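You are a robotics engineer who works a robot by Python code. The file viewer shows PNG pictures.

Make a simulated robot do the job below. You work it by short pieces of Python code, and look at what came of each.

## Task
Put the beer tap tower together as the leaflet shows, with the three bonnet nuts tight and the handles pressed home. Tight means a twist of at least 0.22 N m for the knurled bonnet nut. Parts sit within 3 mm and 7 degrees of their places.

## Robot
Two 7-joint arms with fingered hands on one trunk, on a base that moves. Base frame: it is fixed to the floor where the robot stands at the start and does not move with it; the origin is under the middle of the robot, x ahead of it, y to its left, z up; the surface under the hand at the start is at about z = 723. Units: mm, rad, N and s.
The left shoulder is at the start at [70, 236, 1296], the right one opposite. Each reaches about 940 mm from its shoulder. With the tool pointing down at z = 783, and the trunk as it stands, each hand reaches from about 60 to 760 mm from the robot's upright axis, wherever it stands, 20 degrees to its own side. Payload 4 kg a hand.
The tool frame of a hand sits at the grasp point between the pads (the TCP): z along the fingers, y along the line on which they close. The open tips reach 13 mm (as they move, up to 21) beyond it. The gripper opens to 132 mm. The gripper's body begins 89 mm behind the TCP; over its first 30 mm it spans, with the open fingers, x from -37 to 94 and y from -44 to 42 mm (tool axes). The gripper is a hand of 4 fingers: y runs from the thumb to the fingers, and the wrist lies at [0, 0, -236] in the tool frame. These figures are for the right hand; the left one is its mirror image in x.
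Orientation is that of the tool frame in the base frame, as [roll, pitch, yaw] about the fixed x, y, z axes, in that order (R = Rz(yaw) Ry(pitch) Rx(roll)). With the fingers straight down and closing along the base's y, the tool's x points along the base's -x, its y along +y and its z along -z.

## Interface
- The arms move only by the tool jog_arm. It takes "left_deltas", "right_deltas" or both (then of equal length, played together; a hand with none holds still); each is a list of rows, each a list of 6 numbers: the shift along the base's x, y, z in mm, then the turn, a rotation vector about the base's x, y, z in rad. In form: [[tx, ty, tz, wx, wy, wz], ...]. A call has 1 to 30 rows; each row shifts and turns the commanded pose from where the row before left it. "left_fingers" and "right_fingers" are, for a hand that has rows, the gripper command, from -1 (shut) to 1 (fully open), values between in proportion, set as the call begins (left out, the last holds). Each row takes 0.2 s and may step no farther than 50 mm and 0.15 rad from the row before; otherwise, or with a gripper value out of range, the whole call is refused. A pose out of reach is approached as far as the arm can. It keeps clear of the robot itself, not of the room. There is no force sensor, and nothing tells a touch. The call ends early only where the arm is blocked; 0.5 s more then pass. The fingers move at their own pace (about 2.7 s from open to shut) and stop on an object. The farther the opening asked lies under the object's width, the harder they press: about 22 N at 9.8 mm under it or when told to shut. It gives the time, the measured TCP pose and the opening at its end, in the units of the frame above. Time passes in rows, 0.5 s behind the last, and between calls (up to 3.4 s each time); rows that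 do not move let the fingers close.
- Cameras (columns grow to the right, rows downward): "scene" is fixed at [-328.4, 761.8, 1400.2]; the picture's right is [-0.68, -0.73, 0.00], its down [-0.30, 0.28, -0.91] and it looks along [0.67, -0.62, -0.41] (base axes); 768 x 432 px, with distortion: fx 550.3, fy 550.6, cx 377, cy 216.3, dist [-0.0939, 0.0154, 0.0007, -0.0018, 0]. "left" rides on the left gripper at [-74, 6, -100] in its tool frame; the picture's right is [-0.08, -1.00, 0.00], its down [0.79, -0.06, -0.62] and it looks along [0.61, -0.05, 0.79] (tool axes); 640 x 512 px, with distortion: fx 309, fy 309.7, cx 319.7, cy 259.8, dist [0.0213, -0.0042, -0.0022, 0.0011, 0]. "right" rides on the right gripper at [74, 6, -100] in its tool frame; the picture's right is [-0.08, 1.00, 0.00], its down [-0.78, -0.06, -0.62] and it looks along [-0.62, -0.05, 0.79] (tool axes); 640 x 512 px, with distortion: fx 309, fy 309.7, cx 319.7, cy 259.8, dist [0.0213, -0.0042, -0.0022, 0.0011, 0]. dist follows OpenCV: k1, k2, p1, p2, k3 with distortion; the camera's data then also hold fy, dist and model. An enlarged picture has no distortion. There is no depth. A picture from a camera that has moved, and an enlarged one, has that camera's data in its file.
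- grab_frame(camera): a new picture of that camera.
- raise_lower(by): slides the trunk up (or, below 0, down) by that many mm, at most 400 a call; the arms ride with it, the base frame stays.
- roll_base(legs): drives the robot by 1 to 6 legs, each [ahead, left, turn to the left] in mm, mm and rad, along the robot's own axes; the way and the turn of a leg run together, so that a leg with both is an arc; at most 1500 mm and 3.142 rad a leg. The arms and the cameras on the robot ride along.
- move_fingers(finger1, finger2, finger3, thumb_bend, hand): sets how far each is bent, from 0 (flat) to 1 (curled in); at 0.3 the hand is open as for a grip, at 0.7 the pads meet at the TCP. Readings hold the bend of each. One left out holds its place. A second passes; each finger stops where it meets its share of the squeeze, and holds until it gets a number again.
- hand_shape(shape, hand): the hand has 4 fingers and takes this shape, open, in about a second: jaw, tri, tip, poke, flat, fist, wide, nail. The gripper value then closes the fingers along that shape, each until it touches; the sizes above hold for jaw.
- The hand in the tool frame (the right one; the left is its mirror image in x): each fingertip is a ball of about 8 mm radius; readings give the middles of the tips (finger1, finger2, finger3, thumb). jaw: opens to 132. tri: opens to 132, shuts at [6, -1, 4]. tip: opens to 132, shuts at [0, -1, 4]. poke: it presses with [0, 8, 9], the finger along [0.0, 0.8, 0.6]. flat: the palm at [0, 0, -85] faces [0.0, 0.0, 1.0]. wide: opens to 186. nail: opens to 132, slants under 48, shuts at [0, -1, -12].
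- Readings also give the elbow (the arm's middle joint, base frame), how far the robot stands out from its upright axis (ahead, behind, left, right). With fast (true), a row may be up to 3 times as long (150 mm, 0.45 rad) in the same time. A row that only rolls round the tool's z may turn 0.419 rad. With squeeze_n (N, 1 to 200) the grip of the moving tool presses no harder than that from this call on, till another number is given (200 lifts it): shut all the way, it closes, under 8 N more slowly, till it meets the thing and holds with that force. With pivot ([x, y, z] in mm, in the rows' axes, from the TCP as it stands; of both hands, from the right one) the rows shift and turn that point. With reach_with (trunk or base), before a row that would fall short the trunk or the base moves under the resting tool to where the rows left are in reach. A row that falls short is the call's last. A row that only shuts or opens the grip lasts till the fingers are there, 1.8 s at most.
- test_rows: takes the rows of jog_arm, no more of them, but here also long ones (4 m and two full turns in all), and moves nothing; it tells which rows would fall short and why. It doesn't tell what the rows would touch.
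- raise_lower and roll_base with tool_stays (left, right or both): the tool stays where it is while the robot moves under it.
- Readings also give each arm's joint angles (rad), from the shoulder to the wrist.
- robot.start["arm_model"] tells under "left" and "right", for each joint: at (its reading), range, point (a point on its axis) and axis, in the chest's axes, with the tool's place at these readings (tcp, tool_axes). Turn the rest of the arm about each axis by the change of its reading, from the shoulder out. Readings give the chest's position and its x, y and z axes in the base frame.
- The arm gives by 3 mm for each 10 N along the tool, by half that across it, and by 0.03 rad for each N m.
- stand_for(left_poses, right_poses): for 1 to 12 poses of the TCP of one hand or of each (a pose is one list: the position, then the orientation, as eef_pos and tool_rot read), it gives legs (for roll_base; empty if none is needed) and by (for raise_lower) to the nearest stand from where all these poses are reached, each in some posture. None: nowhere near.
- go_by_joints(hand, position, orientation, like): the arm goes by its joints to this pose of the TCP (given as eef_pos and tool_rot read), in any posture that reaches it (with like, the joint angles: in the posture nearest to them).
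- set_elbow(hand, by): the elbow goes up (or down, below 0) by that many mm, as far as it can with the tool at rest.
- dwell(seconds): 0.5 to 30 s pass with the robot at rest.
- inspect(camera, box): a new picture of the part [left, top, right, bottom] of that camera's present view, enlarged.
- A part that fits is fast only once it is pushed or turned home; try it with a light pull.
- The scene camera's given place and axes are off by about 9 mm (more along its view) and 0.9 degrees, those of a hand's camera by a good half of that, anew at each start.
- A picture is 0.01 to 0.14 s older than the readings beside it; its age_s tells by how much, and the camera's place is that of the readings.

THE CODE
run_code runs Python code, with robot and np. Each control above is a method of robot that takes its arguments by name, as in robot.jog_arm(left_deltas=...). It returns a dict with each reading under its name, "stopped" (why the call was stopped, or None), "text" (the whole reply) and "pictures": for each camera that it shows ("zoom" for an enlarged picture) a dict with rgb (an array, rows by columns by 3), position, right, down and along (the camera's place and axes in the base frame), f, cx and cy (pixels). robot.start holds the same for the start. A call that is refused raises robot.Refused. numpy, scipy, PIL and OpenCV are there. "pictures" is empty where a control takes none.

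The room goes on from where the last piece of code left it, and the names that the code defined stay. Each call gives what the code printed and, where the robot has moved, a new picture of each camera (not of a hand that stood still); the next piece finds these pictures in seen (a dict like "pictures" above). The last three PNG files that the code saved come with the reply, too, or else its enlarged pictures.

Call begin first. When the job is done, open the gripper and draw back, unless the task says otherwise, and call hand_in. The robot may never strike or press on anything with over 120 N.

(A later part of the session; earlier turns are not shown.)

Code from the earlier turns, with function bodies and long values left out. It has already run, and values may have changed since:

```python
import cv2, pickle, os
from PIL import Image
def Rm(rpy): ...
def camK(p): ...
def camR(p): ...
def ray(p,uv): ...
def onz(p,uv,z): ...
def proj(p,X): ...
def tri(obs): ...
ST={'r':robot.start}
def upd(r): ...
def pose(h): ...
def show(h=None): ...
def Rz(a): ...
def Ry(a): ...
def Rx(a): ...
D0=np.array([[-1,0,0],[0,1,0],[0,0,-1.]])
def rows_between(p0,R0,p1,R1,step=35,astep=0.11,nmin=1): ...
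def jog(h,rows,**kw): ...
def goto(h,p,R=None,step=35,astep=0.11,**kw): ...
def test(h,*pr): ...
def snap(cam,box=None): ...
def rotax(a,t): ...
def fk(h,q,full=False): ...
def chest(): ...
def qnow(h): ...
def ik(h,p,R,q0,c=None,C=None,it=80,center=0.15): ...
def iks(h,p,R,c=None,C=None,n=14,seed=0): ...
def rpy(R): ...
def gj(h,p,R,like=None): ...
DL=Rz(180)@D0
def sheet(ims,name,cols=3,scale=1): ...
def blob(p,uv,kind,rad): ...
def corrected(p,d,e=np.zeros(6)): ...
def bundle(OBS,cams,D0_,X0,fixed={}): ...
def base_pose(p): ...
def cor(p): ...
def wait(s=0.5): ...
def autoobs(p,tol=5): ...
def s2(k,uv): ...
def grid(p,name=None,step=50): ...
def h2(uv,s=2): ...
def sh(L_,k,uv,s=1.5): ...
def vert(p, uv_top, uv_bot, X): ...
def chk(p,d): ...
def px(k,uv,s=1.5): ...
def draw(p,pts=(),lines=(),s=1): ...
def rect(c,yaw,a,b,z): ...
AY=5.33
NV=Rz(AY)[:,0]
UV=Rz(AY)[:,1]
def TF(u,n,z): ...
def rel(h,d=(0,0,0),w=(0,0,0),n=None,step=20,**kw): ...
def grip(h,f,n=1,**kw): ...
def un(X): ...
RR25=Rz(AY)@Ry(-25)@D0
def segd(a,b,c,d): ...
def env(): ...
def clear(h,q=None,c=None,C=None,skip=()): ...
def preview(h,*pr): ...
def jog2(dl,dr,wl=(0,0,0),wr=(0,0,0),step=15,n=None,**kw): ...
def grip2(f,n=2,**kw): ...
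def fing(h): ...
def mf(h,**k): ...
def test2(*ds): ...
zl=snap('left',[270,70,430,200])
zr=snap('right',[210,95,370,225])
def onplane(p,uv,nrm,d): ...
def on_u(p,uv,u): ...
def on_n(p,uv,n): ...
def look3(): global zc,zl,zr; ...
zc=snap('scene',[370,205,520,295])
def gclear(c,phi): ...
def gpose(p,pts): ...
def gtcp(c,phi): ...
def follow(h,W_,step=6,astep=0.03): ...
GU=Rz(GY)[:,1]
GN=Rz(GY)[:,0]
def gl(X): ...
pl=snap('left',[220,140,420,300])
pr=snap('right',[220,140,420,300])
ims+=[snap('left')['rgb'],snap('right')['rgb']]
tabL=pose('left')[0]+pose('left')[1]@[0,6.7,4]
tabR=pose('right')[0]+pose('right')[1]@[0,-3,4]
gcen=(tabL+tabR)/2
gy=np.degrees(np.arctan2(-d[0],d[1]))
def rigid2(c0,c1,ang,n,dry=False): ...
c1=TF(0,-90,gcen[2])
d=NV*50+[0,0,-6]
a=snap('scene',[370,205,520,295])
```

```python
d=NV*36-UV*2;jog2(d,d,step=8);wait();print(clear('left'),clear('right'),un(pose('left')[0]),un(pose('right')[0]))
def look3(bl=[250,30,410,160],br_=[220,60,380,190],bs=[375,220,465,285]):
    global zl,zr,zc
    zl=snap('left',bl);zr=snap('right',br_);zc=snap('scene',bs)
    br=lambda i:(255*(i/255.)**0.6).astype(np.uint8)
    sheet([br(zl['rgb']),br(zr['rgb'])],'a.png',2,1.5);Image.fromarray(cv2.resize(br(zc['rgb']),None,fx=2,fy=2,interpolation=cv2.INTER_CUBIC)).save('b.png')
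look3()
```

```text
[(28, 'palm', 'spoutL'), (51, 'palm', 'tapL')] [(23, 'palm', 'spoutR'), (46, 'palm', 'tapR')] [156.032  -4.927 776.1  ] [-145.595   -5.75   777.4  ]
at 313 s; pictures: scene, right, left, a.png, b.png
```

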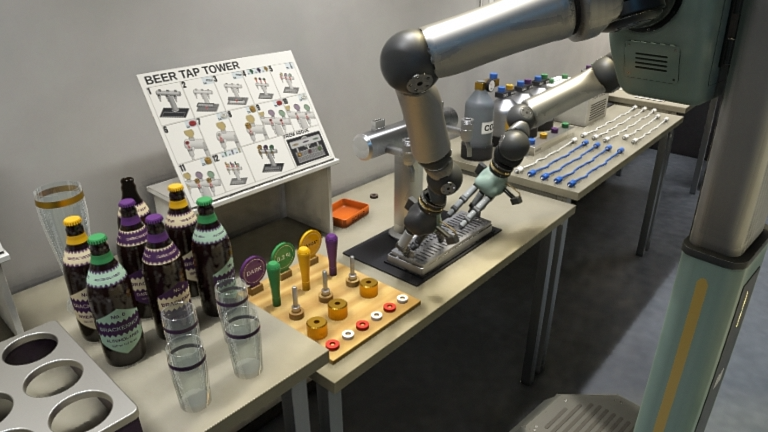

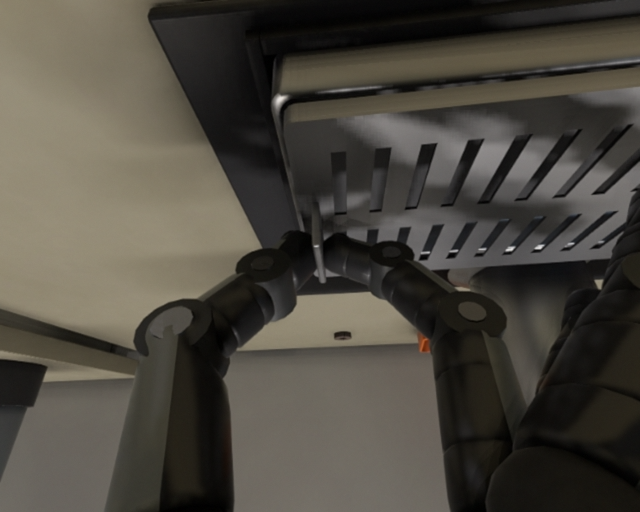

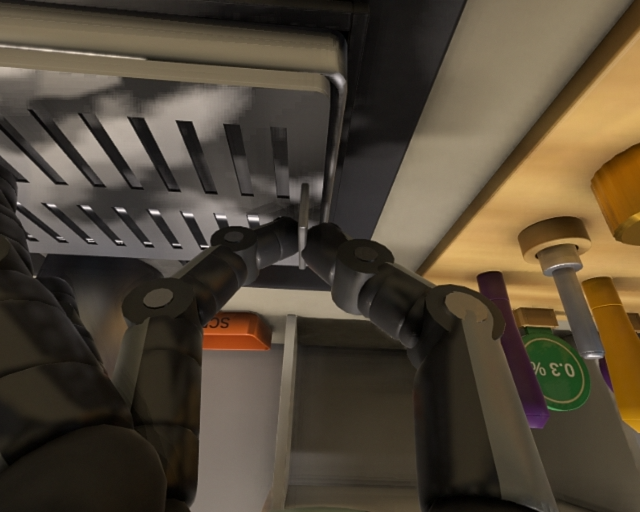

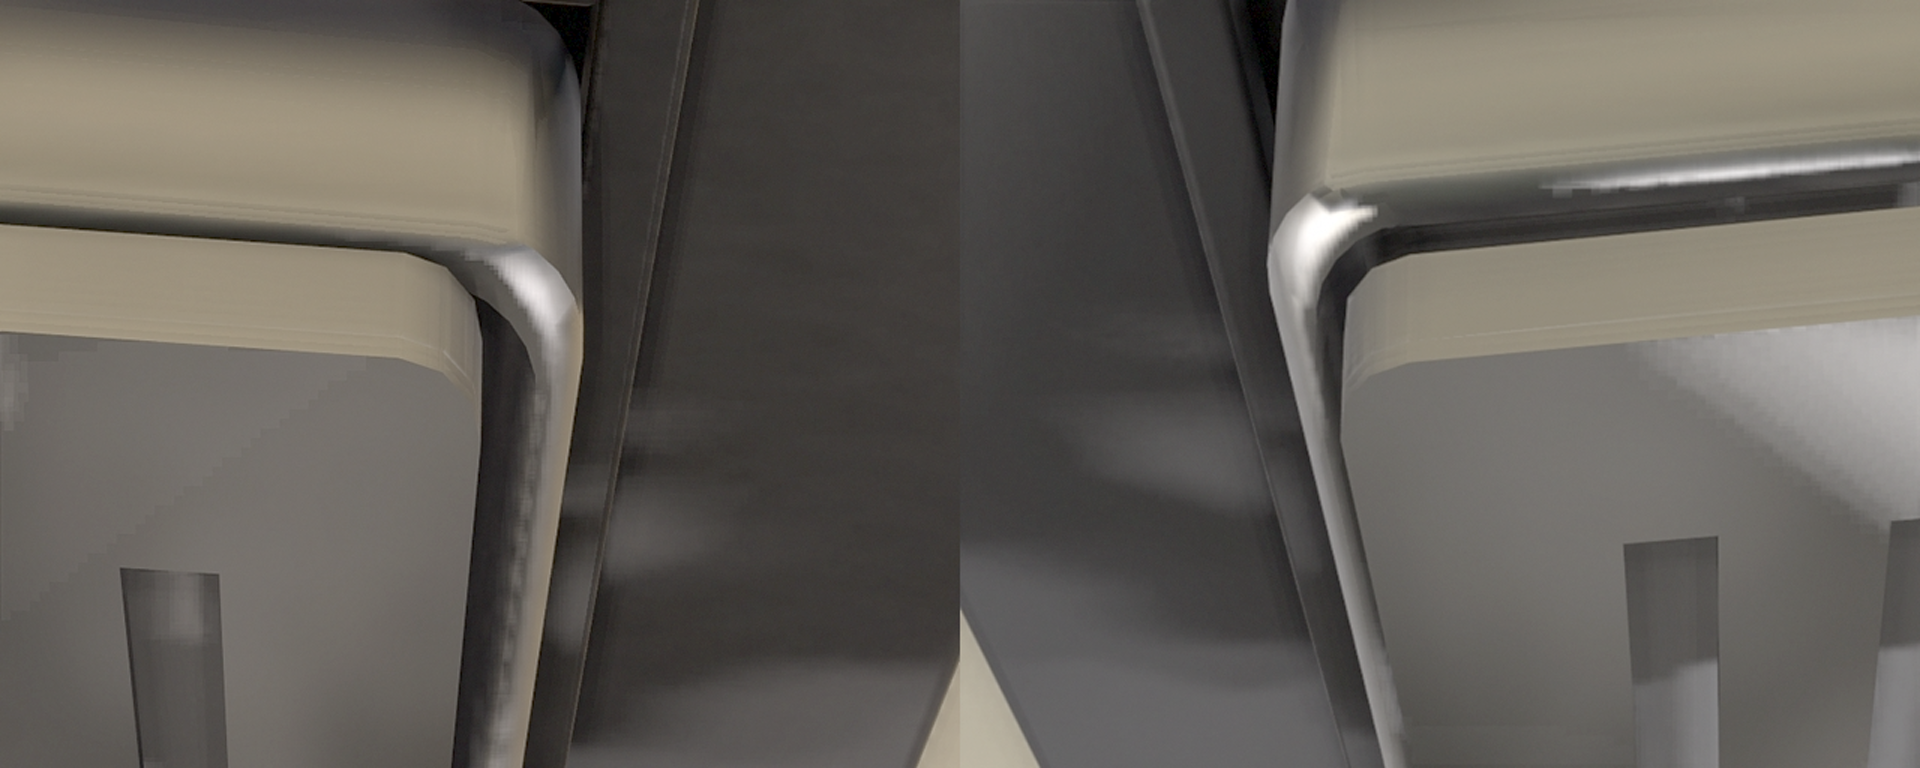

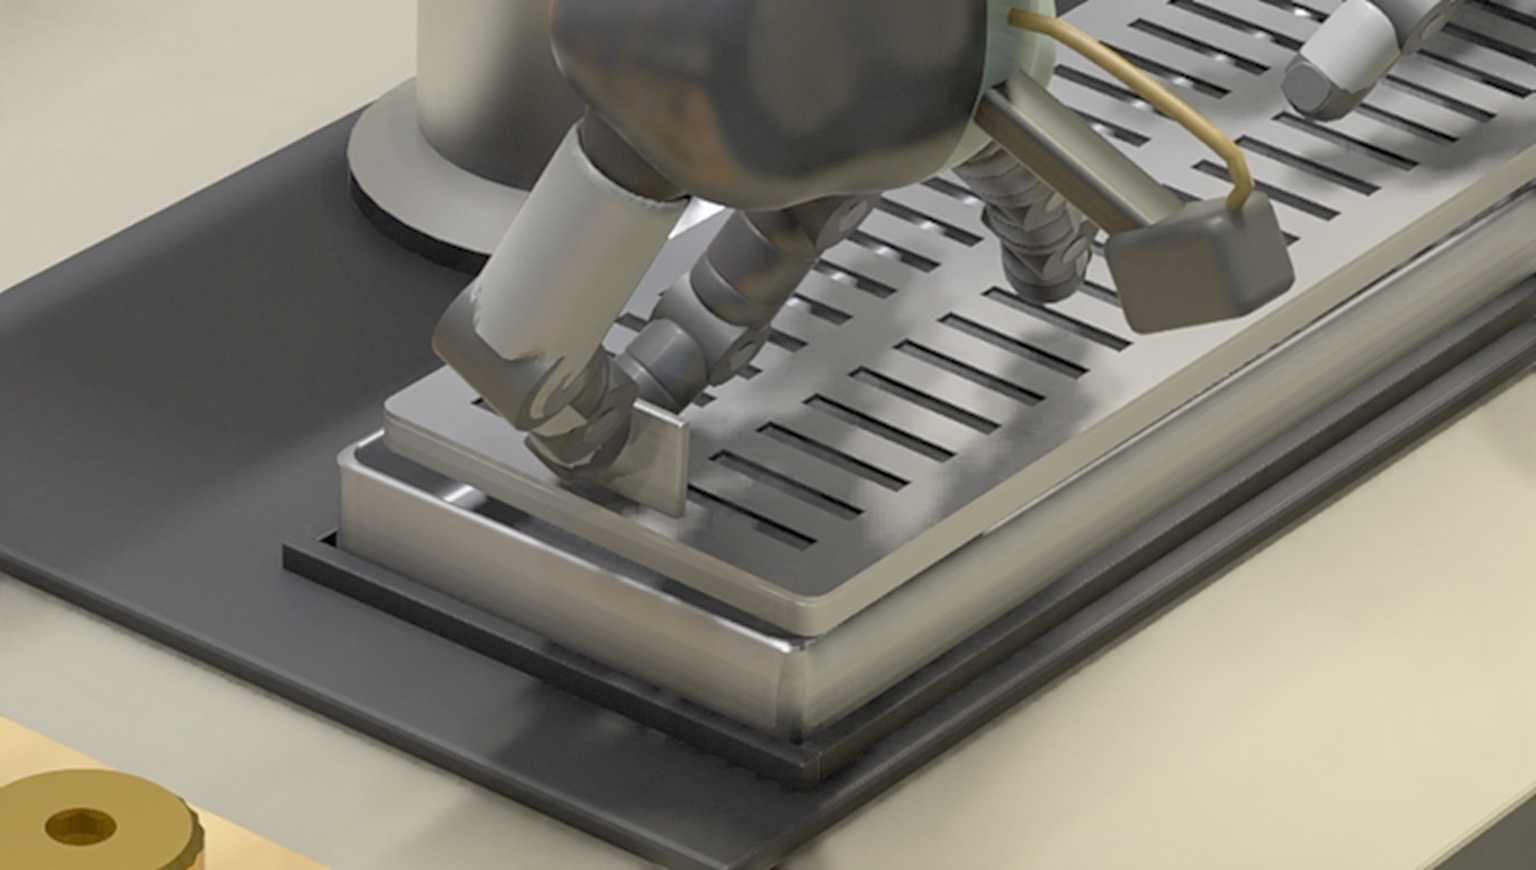

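```python
jog2(NV*2.3+UV*0.7,NV*0.8+UV*0.7,n=2);jog2((0,0,-6),(0,0,-6),n=4);wait();look3();print(un(pose('left')[0]),un(pose('right')[0]))
```

```text
[155.333  -3.888 769.3  ] [-146.077   -4.891  770.6  ]
at 316 s; pictures: scene, right, left, a.png, b.png
```

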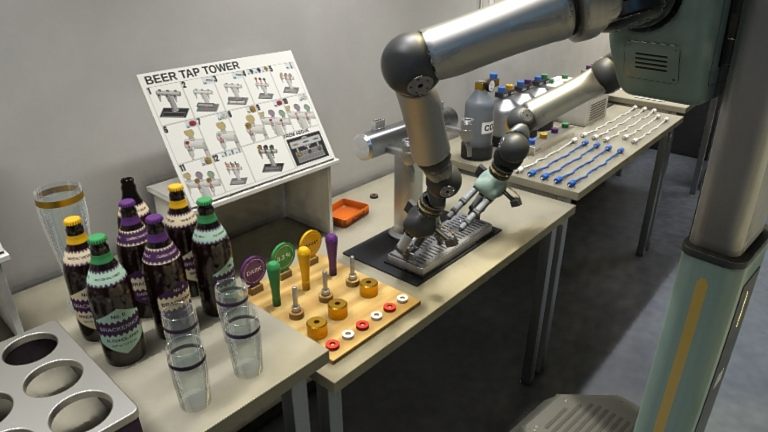

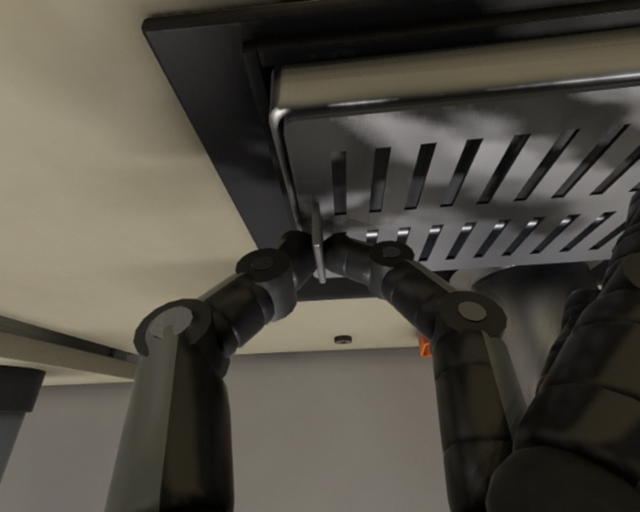

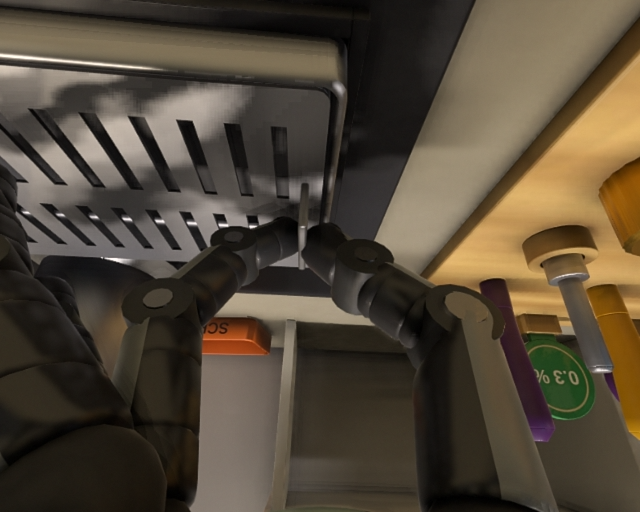

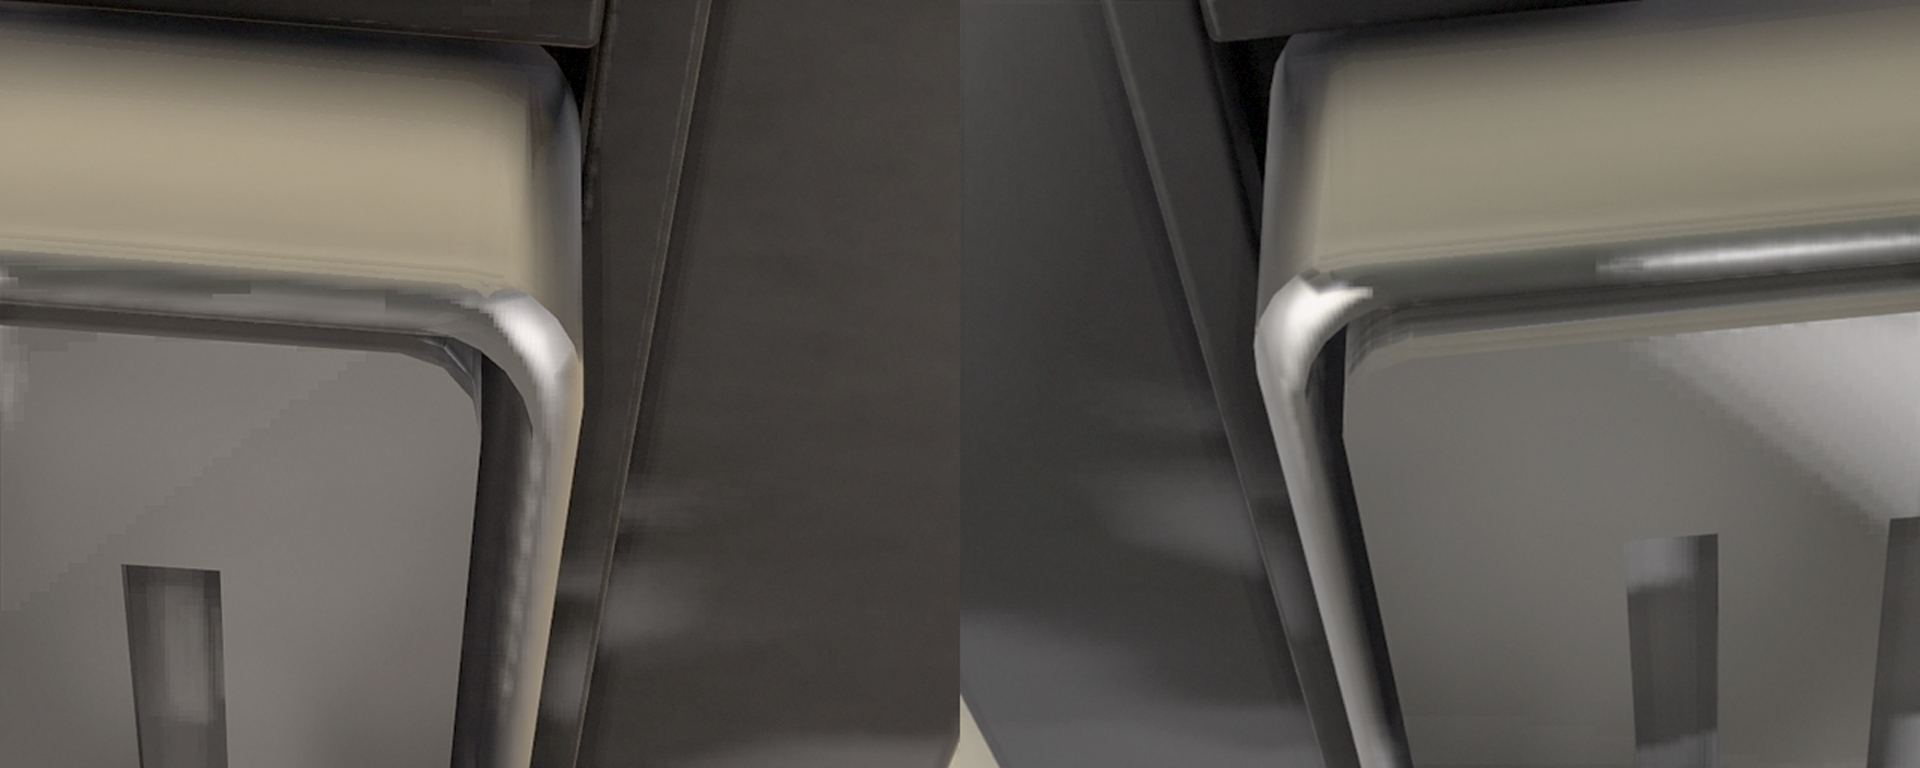

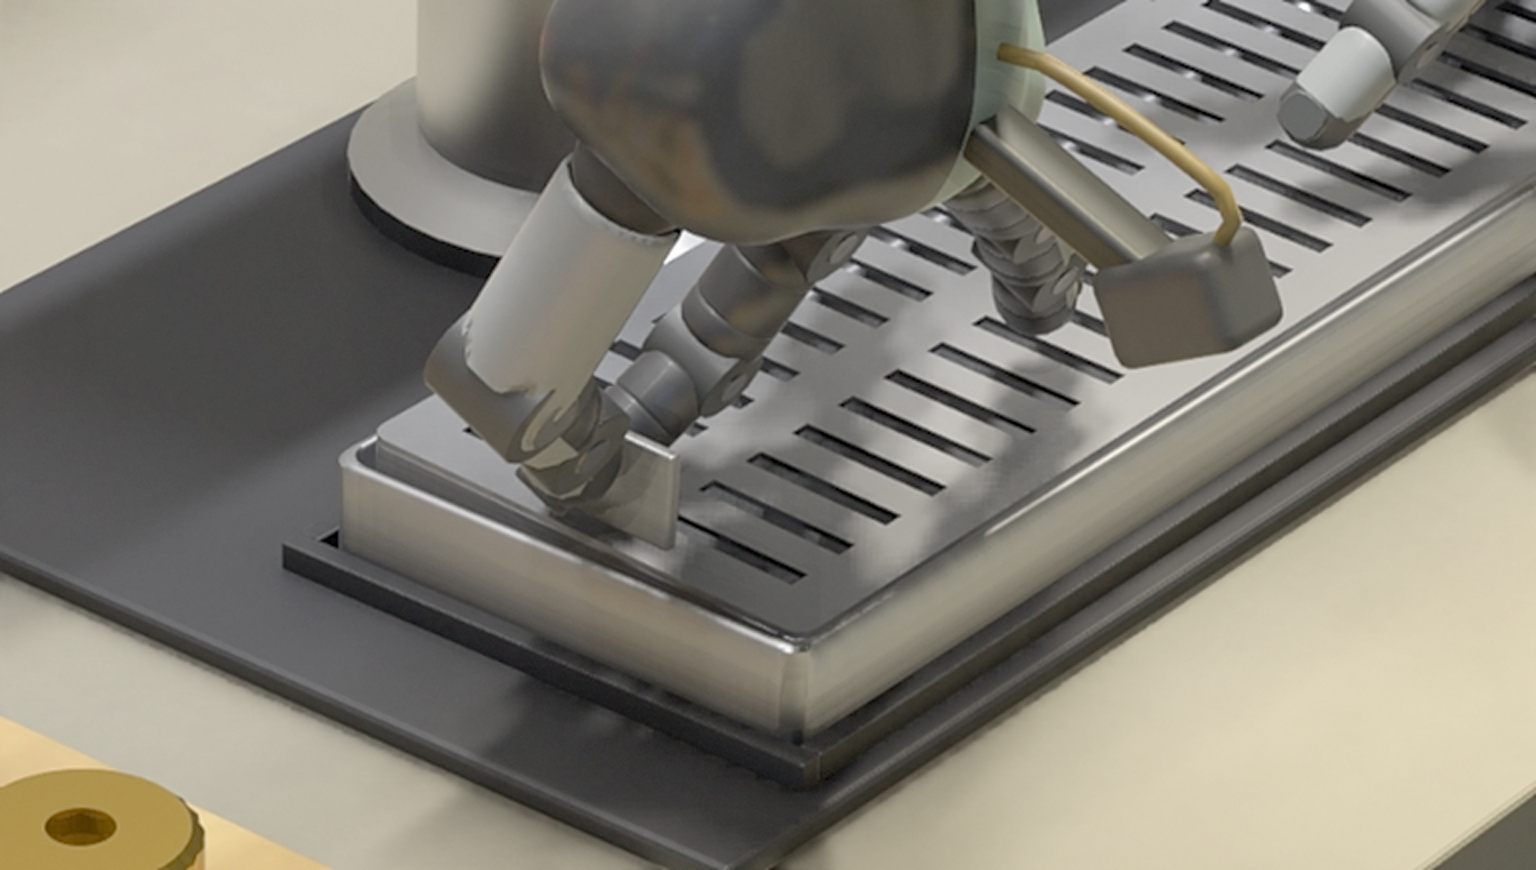

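```python
jog2((0,0,-6),(0,0,-7),n=4);wait();i0=snap('scene',[375,220,465,285])['rgb']
jog2(UV*1.0,-UV*1.0,n=2)
mf('left',thumb_bend=0.55);mf('right',thumb_bend=0.55);wait()
i1=snap('scene',[375,220,465,285])['rgb']
print(un(pose('left')[0]),un(pose('right')[0]))
sheet([i0,i1],'a.png',2)
```

```text
left fingers gap 124.2 bend [0.02, 0.66, 0.0, 0.55] tips [[-23.4, 102.8, -13.3], [-0.3, 13.2, 5.0], [22.2, 104.5, -13.3], [-0.6, -33.5, 2.6]]
right fingers gap 126.1 bend [0.0, 0.72, 0.01, 0.55] tips [[23.3, 103.6, -12.9], [-0.2, 5.5, 2.6], [-23.1, 102.7, -12.3], [0.5, -34.1, 2.9]]
[153.258  -3.177 765.4  ] [-145.524   -5.442  765.   ]
at 322 s; pictures: scene, right, left, a.png
```

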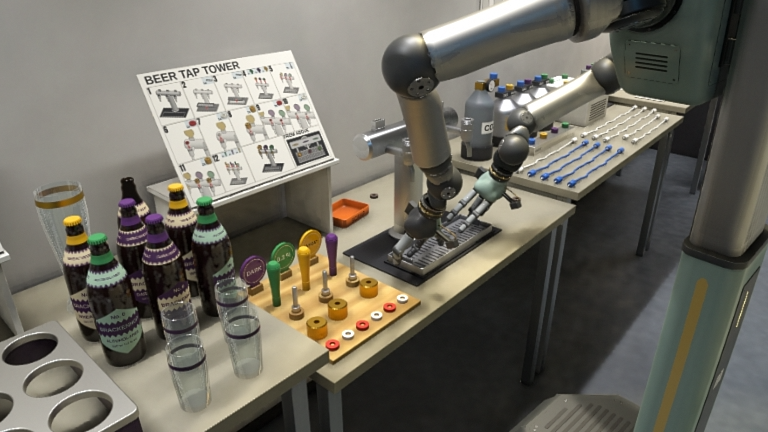

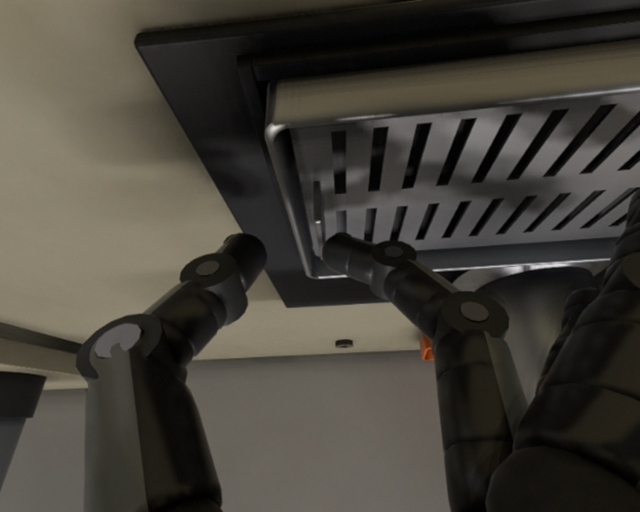

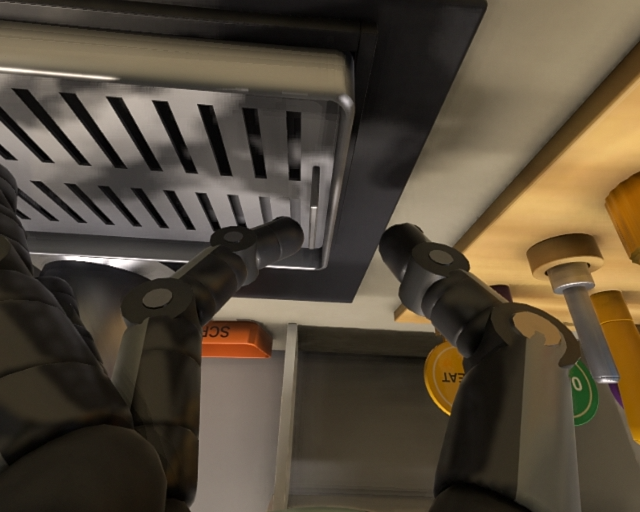

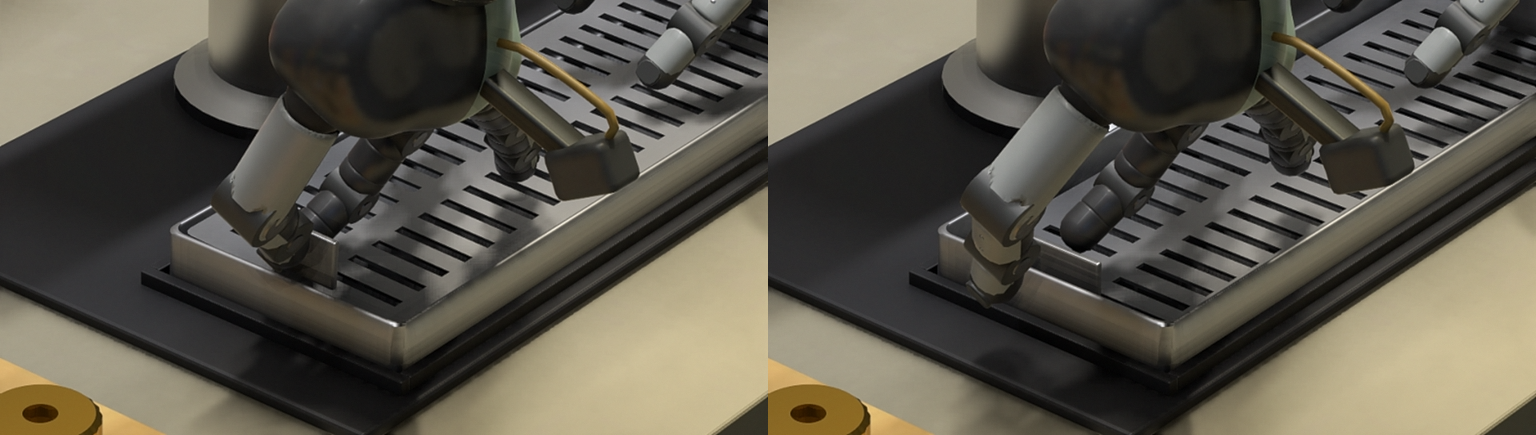

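```python
d=-NV*10+[0,0,12];jog2(d,d,step=6)
d=-NV*110+[0,0,50];jog2(d,d,step=20);wait()
for h in ('left','right'): upd(robot.hand_shape(shape='jaw',hand=h))
w=(TF(170,-110,900),Rz(AY)@Ry(5)@DL)
if preview('left',w): goto('left',*w)
w=(TF(-170,-110,900),Rz(AY)@Ry(5)@D0)
if preview('right',w): goto('right',*w)
wait();pl=snap('left');pr=snap('right');a=snap('scene',[370,205,520,295])
zl=snap('left',[190,110,410,290]);zr=snap('right',[230,110,450,290]);sheet([zl['rgb'],zr['rgb']],'a.png',2,1.5);Image.fromarray(a['rgb']).save('b.png')
```

```text
left preview worst (63, 'palm', 'tapL') q [ 1.349  1.06  -1.86   2.028 -1.223 -0.231  1.04 ] ok
left err [-0.984  1.053 -1.9  ] [-0.032 -0.018  0.46 ]
right preview worst (59, 'palm', 'tapR') q [ 0.016 -0.241 -0.278  1.842 -0.462 -2.007 -0.952] ok
right err [ 0.033 -0.117 -0.2  ] [-0.038  0.039  0.207]
at 333 s; pictures: scene, right, left, a.png, b.png
```

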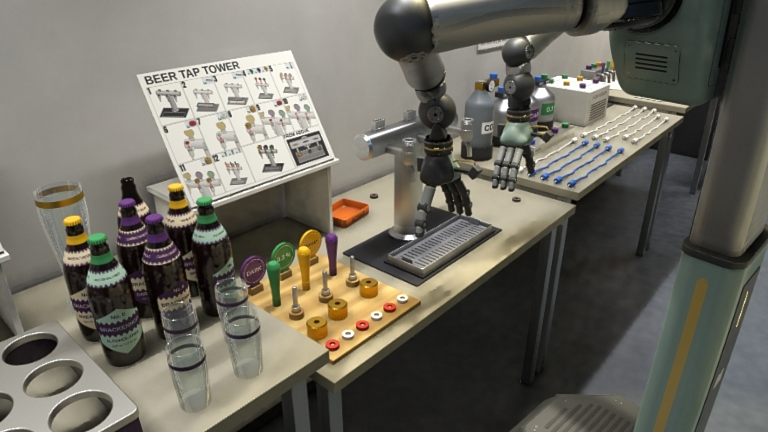

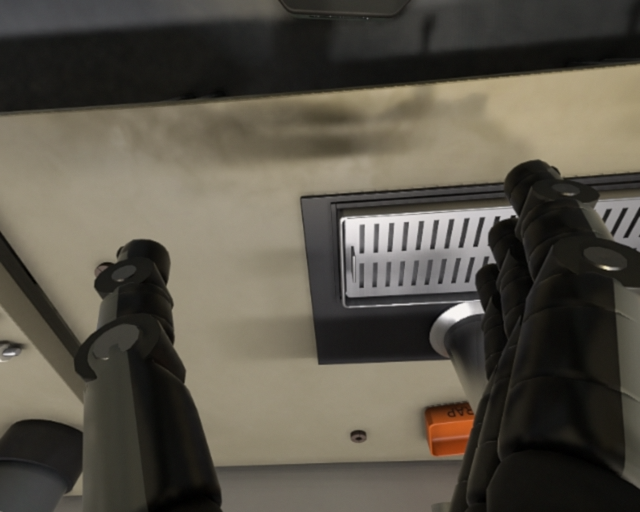

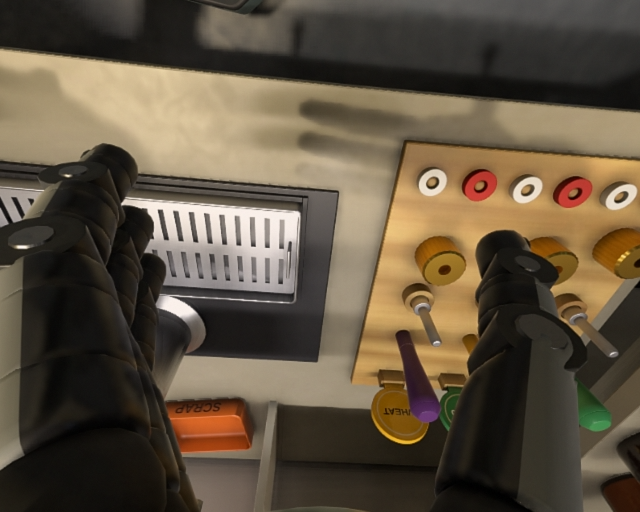

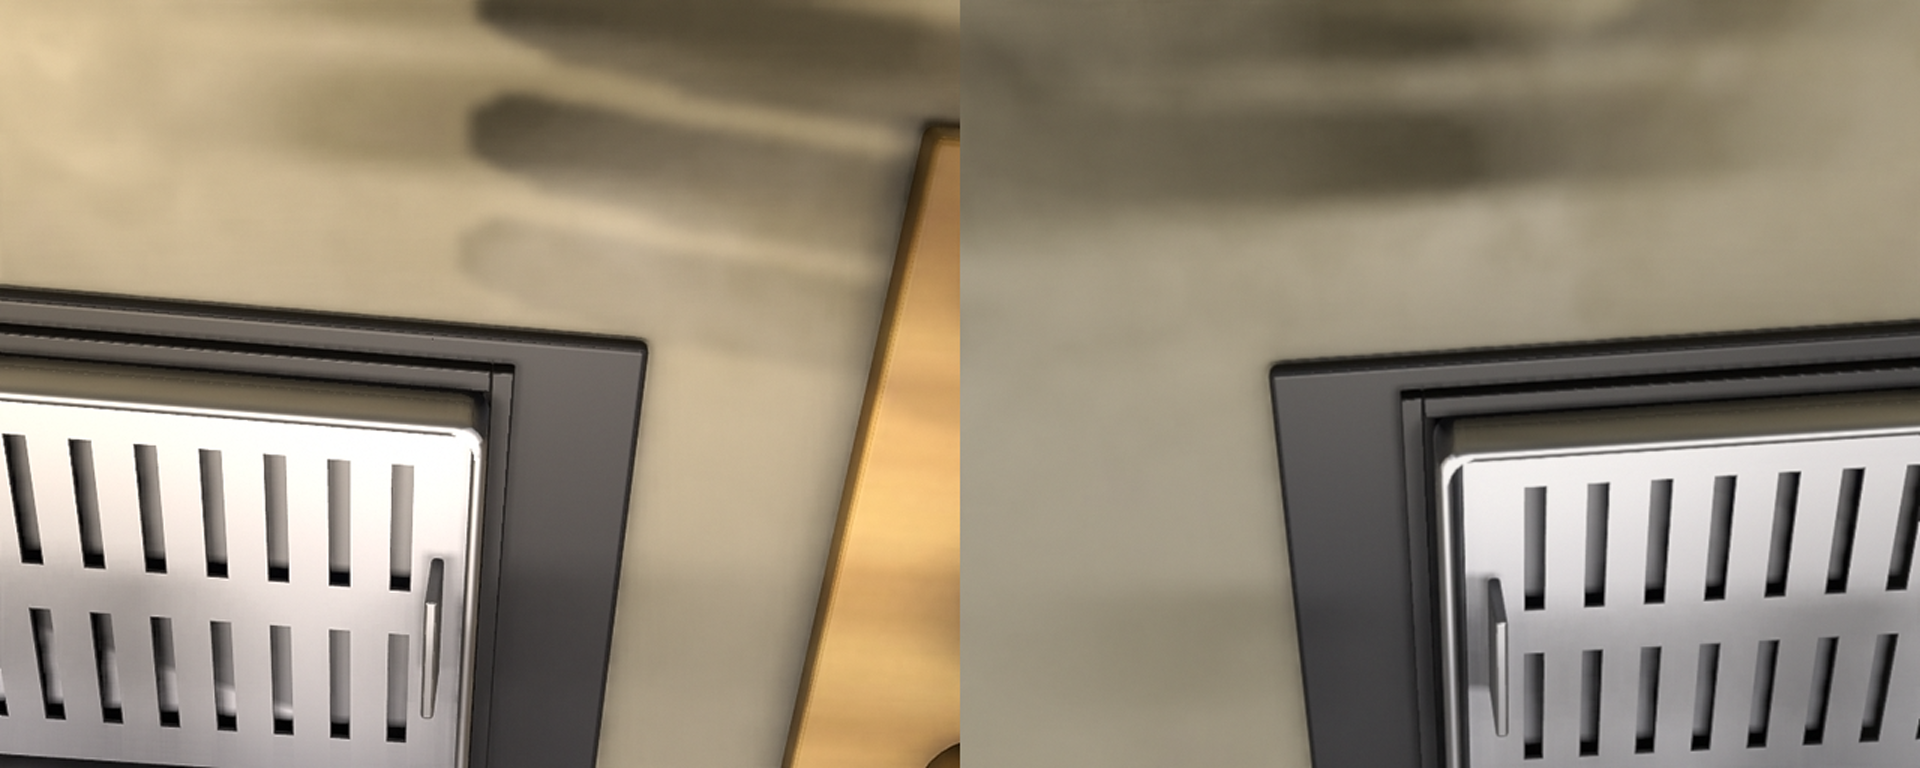

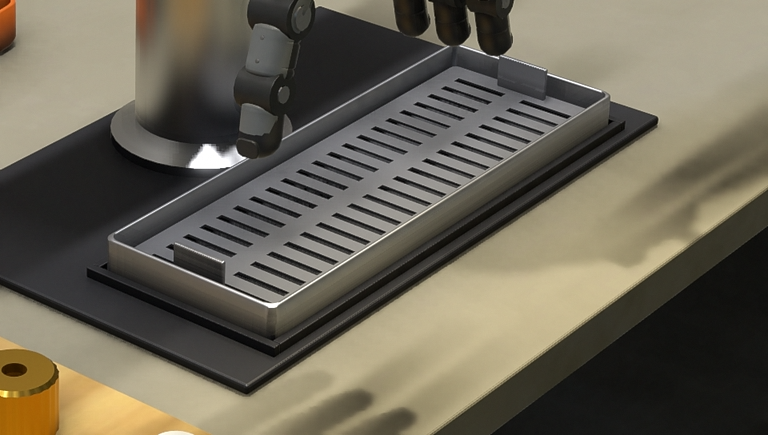

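```python
ZL,ZR=cor(zl),cor(zr);print(un(ZL['position']))
print('L lip',un(onz(ZL,px(0,(514,375)),728.5)),'tab',un(onz(ZL,px(0,(432,603)),753.5)),un(onz(ZL,px(0,(427,717)),753.5)),un(onz(ZL,px(0,(438,559)),733.5)),'rim',un(onz(ZL,px(0,(484,432)),748.5)))
print('R lip',un(onz(ZR,px(1,(1402,401)),728.5)),'tab',un(onz(ZR,px(1,(1502,623)),753.5)),un(onz(ZR,px(1,(1504,737)),753.5)),un(onz(ZR,px(1,(1494,578)),733.5)),'rim',un(onz(ZR,px(1,(1440,456)),748.5)))
goto('left',TF(170,-75,900),Rz(AY)@Ry(30)@DL) if False else None
```

```text
[ 165.601 -172.756 1001.568]
L lip [165.991 -62.482 728.5  ] tab [151.66  -18.377 753.5  ] [151.57   12.729 753.5  ] [151.51  -18.018 733.5  ] rim [160.641 -57.615 748.5  ]
R lip [-166.579  -59.867  728.5  ] tab [-146.991  -16.375  753.5  ] [-146.694   15.419  753.5  ] [-147.102  -16.238  733.5  ] rim [-159.312  -55.499  748.5  ]
at 333 s; pictures: none, as the robot has not moved
```

```python
mf('right',finger1=0,finger3=0,finger2=0.66,thumb_bend=0.5);wait(1);fing('right')
w=[(TF(-150,-90,800),RR25),(TF(-148,-4,775),RR25)]
if preview('right',*w):
    for a in w: goto('right',*a,step=20)
goto('right',TF(-147,-4,753),RR25,step=6);wait();fing('right');print(un(pose('right')[0]))
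def gmeas():
    a=snap('scene',[385,235,455,285]);return a['rgb']
g0=gmeas();zr=snap('right',[240,150,400,290]);sheet([g0,zr['rgb']],'a.png',2)
```

```text
right fingers gap 159.5 bend [0.06, 0.43, 0.06, 0.32] tips [[23.3, 98.3, -9.4], [0.4, 50.3, 10.3], [-23.2, 97.6, -9.2], [0.1, -74.3, 3.1]]
right fingers gap 155.9 bend [0.01, 0.57, 0.01, 0.36] tips [[22.7, 103.3, -12.9], [-0.7, 27.3, 11.1], [-22.4, 103.2, -13.2], [0.0, -64.9, 5.6]]
right preview worst (23, 'palm', 'spoutR') q [ 1.12   0.192 -1.989  1.44  -0.759 -0.758  0.993] ok
right err [-1.223 -0.588  1.5  ] [ 0.282  0.102 -0.119]
right err [ 1.035  1.032 -0.6  ] [0.163 0.264 0.062]
right err [ 0.028 -0.564  0.2  ] [-0.28  -0.122  0.011]
right fingers gap 133.5 bend [0.01, 0.66, 0.01, 0.5] tips [[22.7, 103.3, -12.9], [0.4, 13.2, 5.0], [-22.4, 103.2, -13.2], [-0.2, -43.3, 3.2]]
[-147.735   -4.342  753.4  ]
at 340 s; pictures: scene, right, a.png
```

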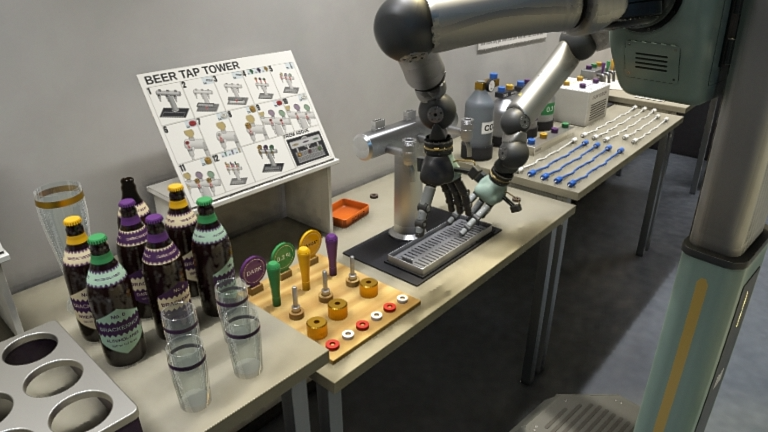

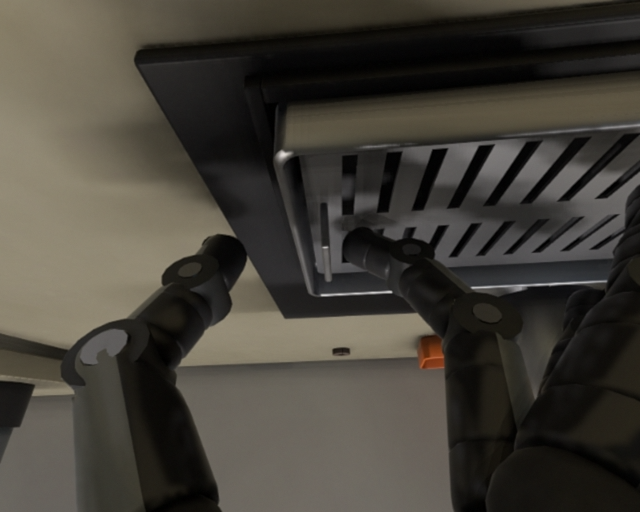

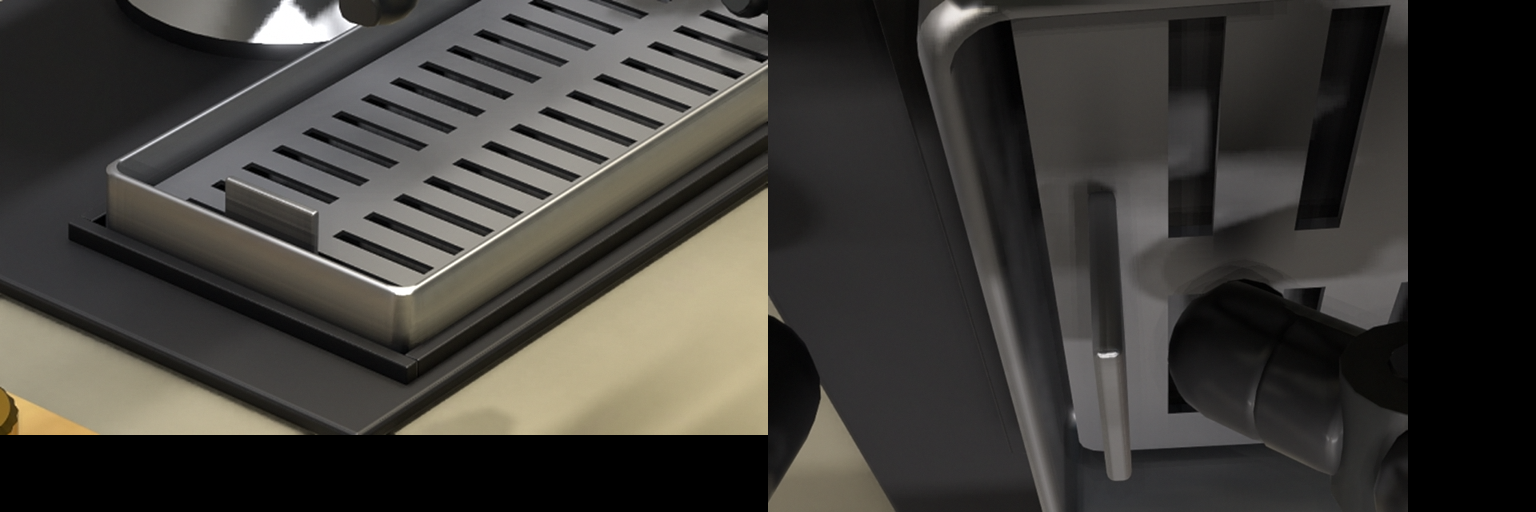

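```python
def shift(a,b,box,m=25):
    x0,y0,x1,y1=box;g=lambda i:cv2.cvtColor(i,cv2.COLOR_RGB2GRAY).astype(np.float32)
    r=cv2.matchTemplate(g(b)[y0-m:y1+m,x0-m:x1+m],g(a)[y0:y1,x0:x1],cv2.TM_CCOEFF_NORMED);_,mx,_,(i,j)=cv2.minMaxLoc(r)
    sub=lambda l,c,r_:0.5*(l-r_)/(l-2*c+r_)
    try: return np.array([i-m+sub(r[j,i-1],r[j,i],r[j,i+1]),j-m+sub(r[j-1,i],r[j,i],r[j+1,i])])
    except IndexError: return np.array([i-m,j-m],float)
GS=cor(snap('scene',[385,235,455,285]));ju=proj(GS,TF(151,0,750))[0]-proj(GS,TF(150,0,750))[0];jn=proj(GS,TF(150,1,750))[0]-proj(GS,TF(150,0,750))[0];JI=np.linalg.inv(np.array([ju,jn]).T)
def gsh():
    g=gmeas();return JI@shift(g0,g,(290,195,335,232)),JI@shift(g0,g,(380,272,430,310))
rel('right',-UV*4.5,n=3);wait();print(gsh())
for k in range(7):
    rel('right',-UV*0.8,n=1);wait();s=gsh();print(s)
    if s[0][0]<-2.2: break
rel('right',UV*5,n=2);wait();print(gsh())
```

```text
(array([ 0.004, -0.003]), array([ 0.003, -0.   ]))
(array([-0.   , -0.005]), array([ 0.001, -0.001]))
(array([-0.017, -0.004]), array([-0.004, -0.001]))
(array([-2.897,  0.089]), array([-0.08 , -0.033]))
(array([-2.897,  0.088]), array([-0.085, -0.033]))
at 345 s; pictures: scene, 529_zoom.png, 532_zoom.png, 535_zoom.png
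```

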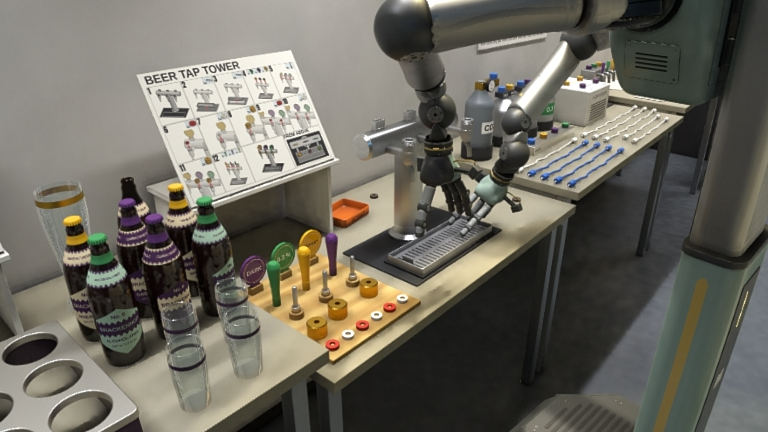

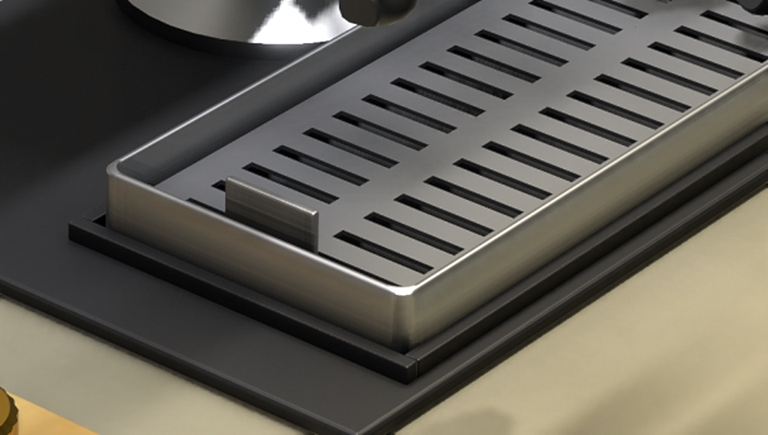

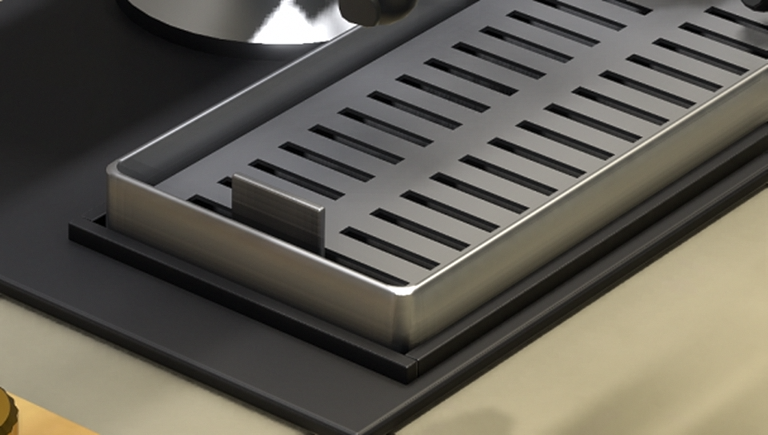

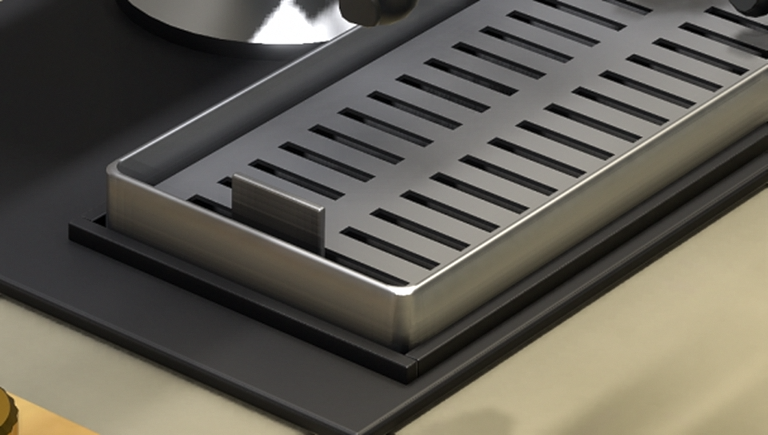

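```python
rel('right',-NV*10+[0,0,22]);rel('right',-NV*120+[0,0,50],step=25)
T2={'tapR':TF(-120,21,1055),'tapRhi':TF(-120,21,1230),'slotR':TF(-120,116,1170),'tapL':TF(120,21,1055),'tapLhi':TF(120,21,1230),'wL':[348,249,742],'wR':[368,37,742],'bdgL':[600,250,810],'bdgR':[618,82,810]}
res=[]
for bx,by,hd,cz in [(110,-130,0,1440),(80,-150,-10,1440),(110,-100,-15,1440),(80,-100,-20,1440),(60,-120,-15,1420),(100,-170,-10,1420),(120,-80,-25,1420)]:
    C=Rz(hd);c=np.array([bx,by,cz])+C@[4,0,0];o=[]
    for k,p in T2.items():
        q,e,mg,el=ik('left',p,Rz(AY)@DL,[1.6,0.3,-2.1,1.6,-1.0,0.1,1.4],c=c,C=C);o.append((k,round(float(mg),2) if e<2 else None))
    print(bx,by,hd,cz,o)
```

```text
110 -130 0 1440 [('tapR', None), ('tapRhi', None), ('slotR', None), ('tapL', 0.4), ('tapLhi', 0.36), ('wL', 0.79), ('wR', 0.73), ('bdgL', 0.61), ('bdgR', 0.54)]
80 -150 -10 1440 [('tapR', 0.21), ('tapRhi', 0.23), ('slotR', 0.2), ('tapL', 0.36), ('tapLhi', 0.26), ('wL', 0.79), ('wR', 0.76), ('bdgL', 0.67), ('bdgR', 0.59)]
110 -100 -15 1440 [('tapR', 0.17), ('tapRhi', 0.2), ('slotR', 0.2), ('tapL', 0.31), ('tapLhi', 0.2), ('wL', 0.74), ('wR', 0.73), ('bdgL', 0.72), ('bdgR', 0.59)]
80 -100 -20 1440 [('tapR', 0.29), ('tapRhi', 0.31), ('slotR', 0.31), ('tapL', 0.32), ('tapLhi', 0.21), ('wL', 0.77), ('wR', 0.73), ('bdgL', 0.75), ('bdgR', 0.62)]
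60 -120 -15 1420 [('tapR', 0.24), ('tapRhi', 0.25), ('slotR', 0.21), ('tapL', 0.36), ('tapLhi', 0.31), ('wL', 0.75), ('wR', 0.71), ('bdgL', 0.66), ('bdgR', 0.57)]
100 -170 -10 1420 [('tapR', 0.26), ('tapRhi', 0.3), ('slotR', 0.28), ('tapL', 0.25), ('tapLhi', 0.18), ('wL', 0.78), ('wR', 0.67), ('bdgL', 0.66), ('bdgR', 0.57)]
120 -80 -25 1420 [('tapR', 0.33), ('tapRhi', 0.35), ('slotR', 0.37), ('tapL', 0.17), ('tapLhi', 0.08), ('wL', 0.64), ('wR', 0.61), ('bdgL', 0.78), ('bdgR', 0.62)]
at 348 s; pictures: scene, right
```

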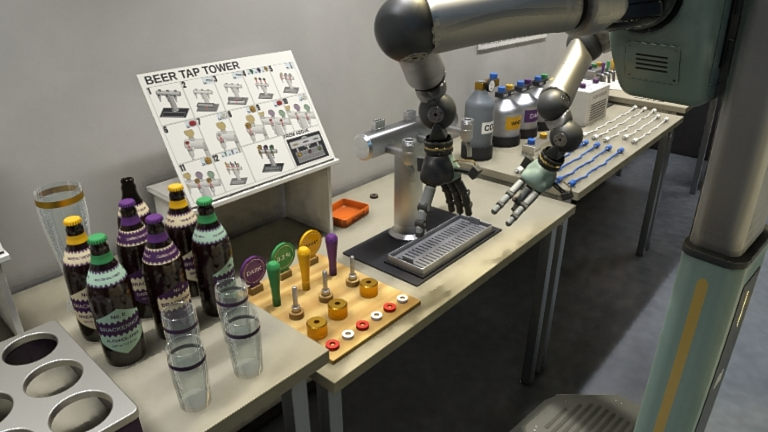

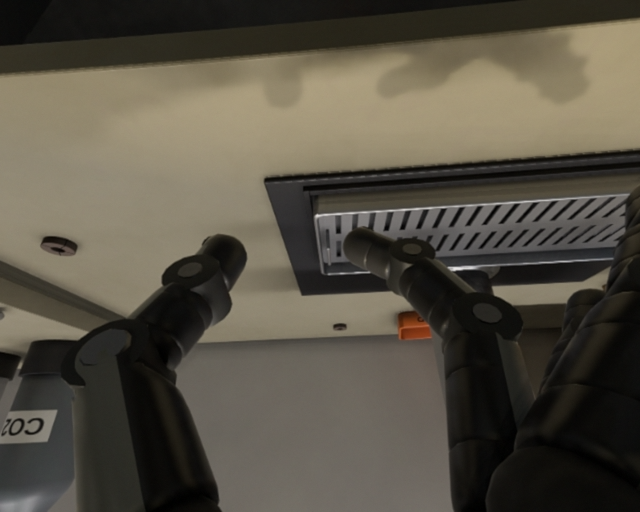

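```python
upd(robot.hand_shape(shape='jaw',hand='right'))
w=([240,-600,880],Ry(-20)@D0)
if preview('right',w): goto('right',*w)
w=([270,-50,900],DL)
if preview('left',w): goto('left',*w)
upd(robot.raise_lower(by=55))
x,y,hd=ST['r']['robot x, y, heading'];d=Rz(-np.degrees(hd))@[70-x,-120-y,0]
r=upd(robot.roll_base(legs=[[float(d[0]),float(d[1]),0],[0,0,float(np.radians(-18)-hd)]]));print(r['robot x, y, heading']);show()
BV=[]
for w in [([480,160,950],Rz(AY)@DL),([520,110,900],Rz(AY)@DL),([450,200,890],Rz(AY)@Ry(-10)@DL)]:
    if preview('left',w): goto('left',*w);wait();BV.append(snap('left'))
sheet([p['rgb'] for p in BV],'a.png',2,1.5)
for p in BV: chk(p,{n:b for _,n,b in autoobs(p,6)})
```

```text
right preview worst (169, 'palm', 'spoutR') q [ 1.275  1.048 -2.455  2.471 -0.276 -1.189  0.647] ok
right err [ 1.5 -1.6 -1.7] [ 0.032 -0.168 -0.08 ]
left preview worst (84, 'palm', 'tapL') q [ 1.296  1.287 -1.95   2.321 -1.121 -0.482  0.948] ok
left err [ 0.7  1.1 -1.1] [-0.321  0.114  0.115]
[68.2, -125.0, -0.32]
left pos [441.5, 95.8, 953.1] rot [3.136, 0.002, -0.306] gap 131.9 q [1.288, 1.3, -1.948, 2.314, -1.108, -0.48, 0.925] elb [416.1, 356.7, 1384.4]
right pos [244.0, -421.3, 935.2] rot [3.14, 0.355, 2.835] gap 131.0 q [1.342, 1.002, -2.576, 2.464, -0.138, -1.189, 0.592] elb [153.4, -695.6, 1357.9]
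t 357.3 chest [71.9, -121.7, 1429.7]
left preview worst (134, 'palm', 'bar') q [ 1.286  1.453 -1.909  2.173 -1.057 -0.366  1.041] ok
left err [-0.8 -1.4  0.4] [ 0.324 -0.027  0.056]
left preview worst (84, 'palm', 'leaf') q [ 1.209  1.197 -1.901  1.97  -0.986 -0.367  1.096] ok
left err [ 0.3 -1.3 -1.6] [-0.102  0.106  0.056]
left preview worst (98, 'palm', 'leaf') q [ 0.953  1.542 -1.957  2.155 -0.507 -0.618  0.698] ok
left err [-0.9  2.   1.9] [0.009 0.262 0.119]
   l1 [ 0.698 -0.45 ]
   l2 [ 0.295 -0.335]
   l3 [ 0.645 -0.026]
   l1 [0.078 1.471]
   l2 [ 0.614 -0.152]
   l3 [ 0.969 -0.06 ]
   l2 [2.173 0.06 ]
   l3 [2.377 0.78 ]
at 364 s; pictures: scene, right, left, a.png
```

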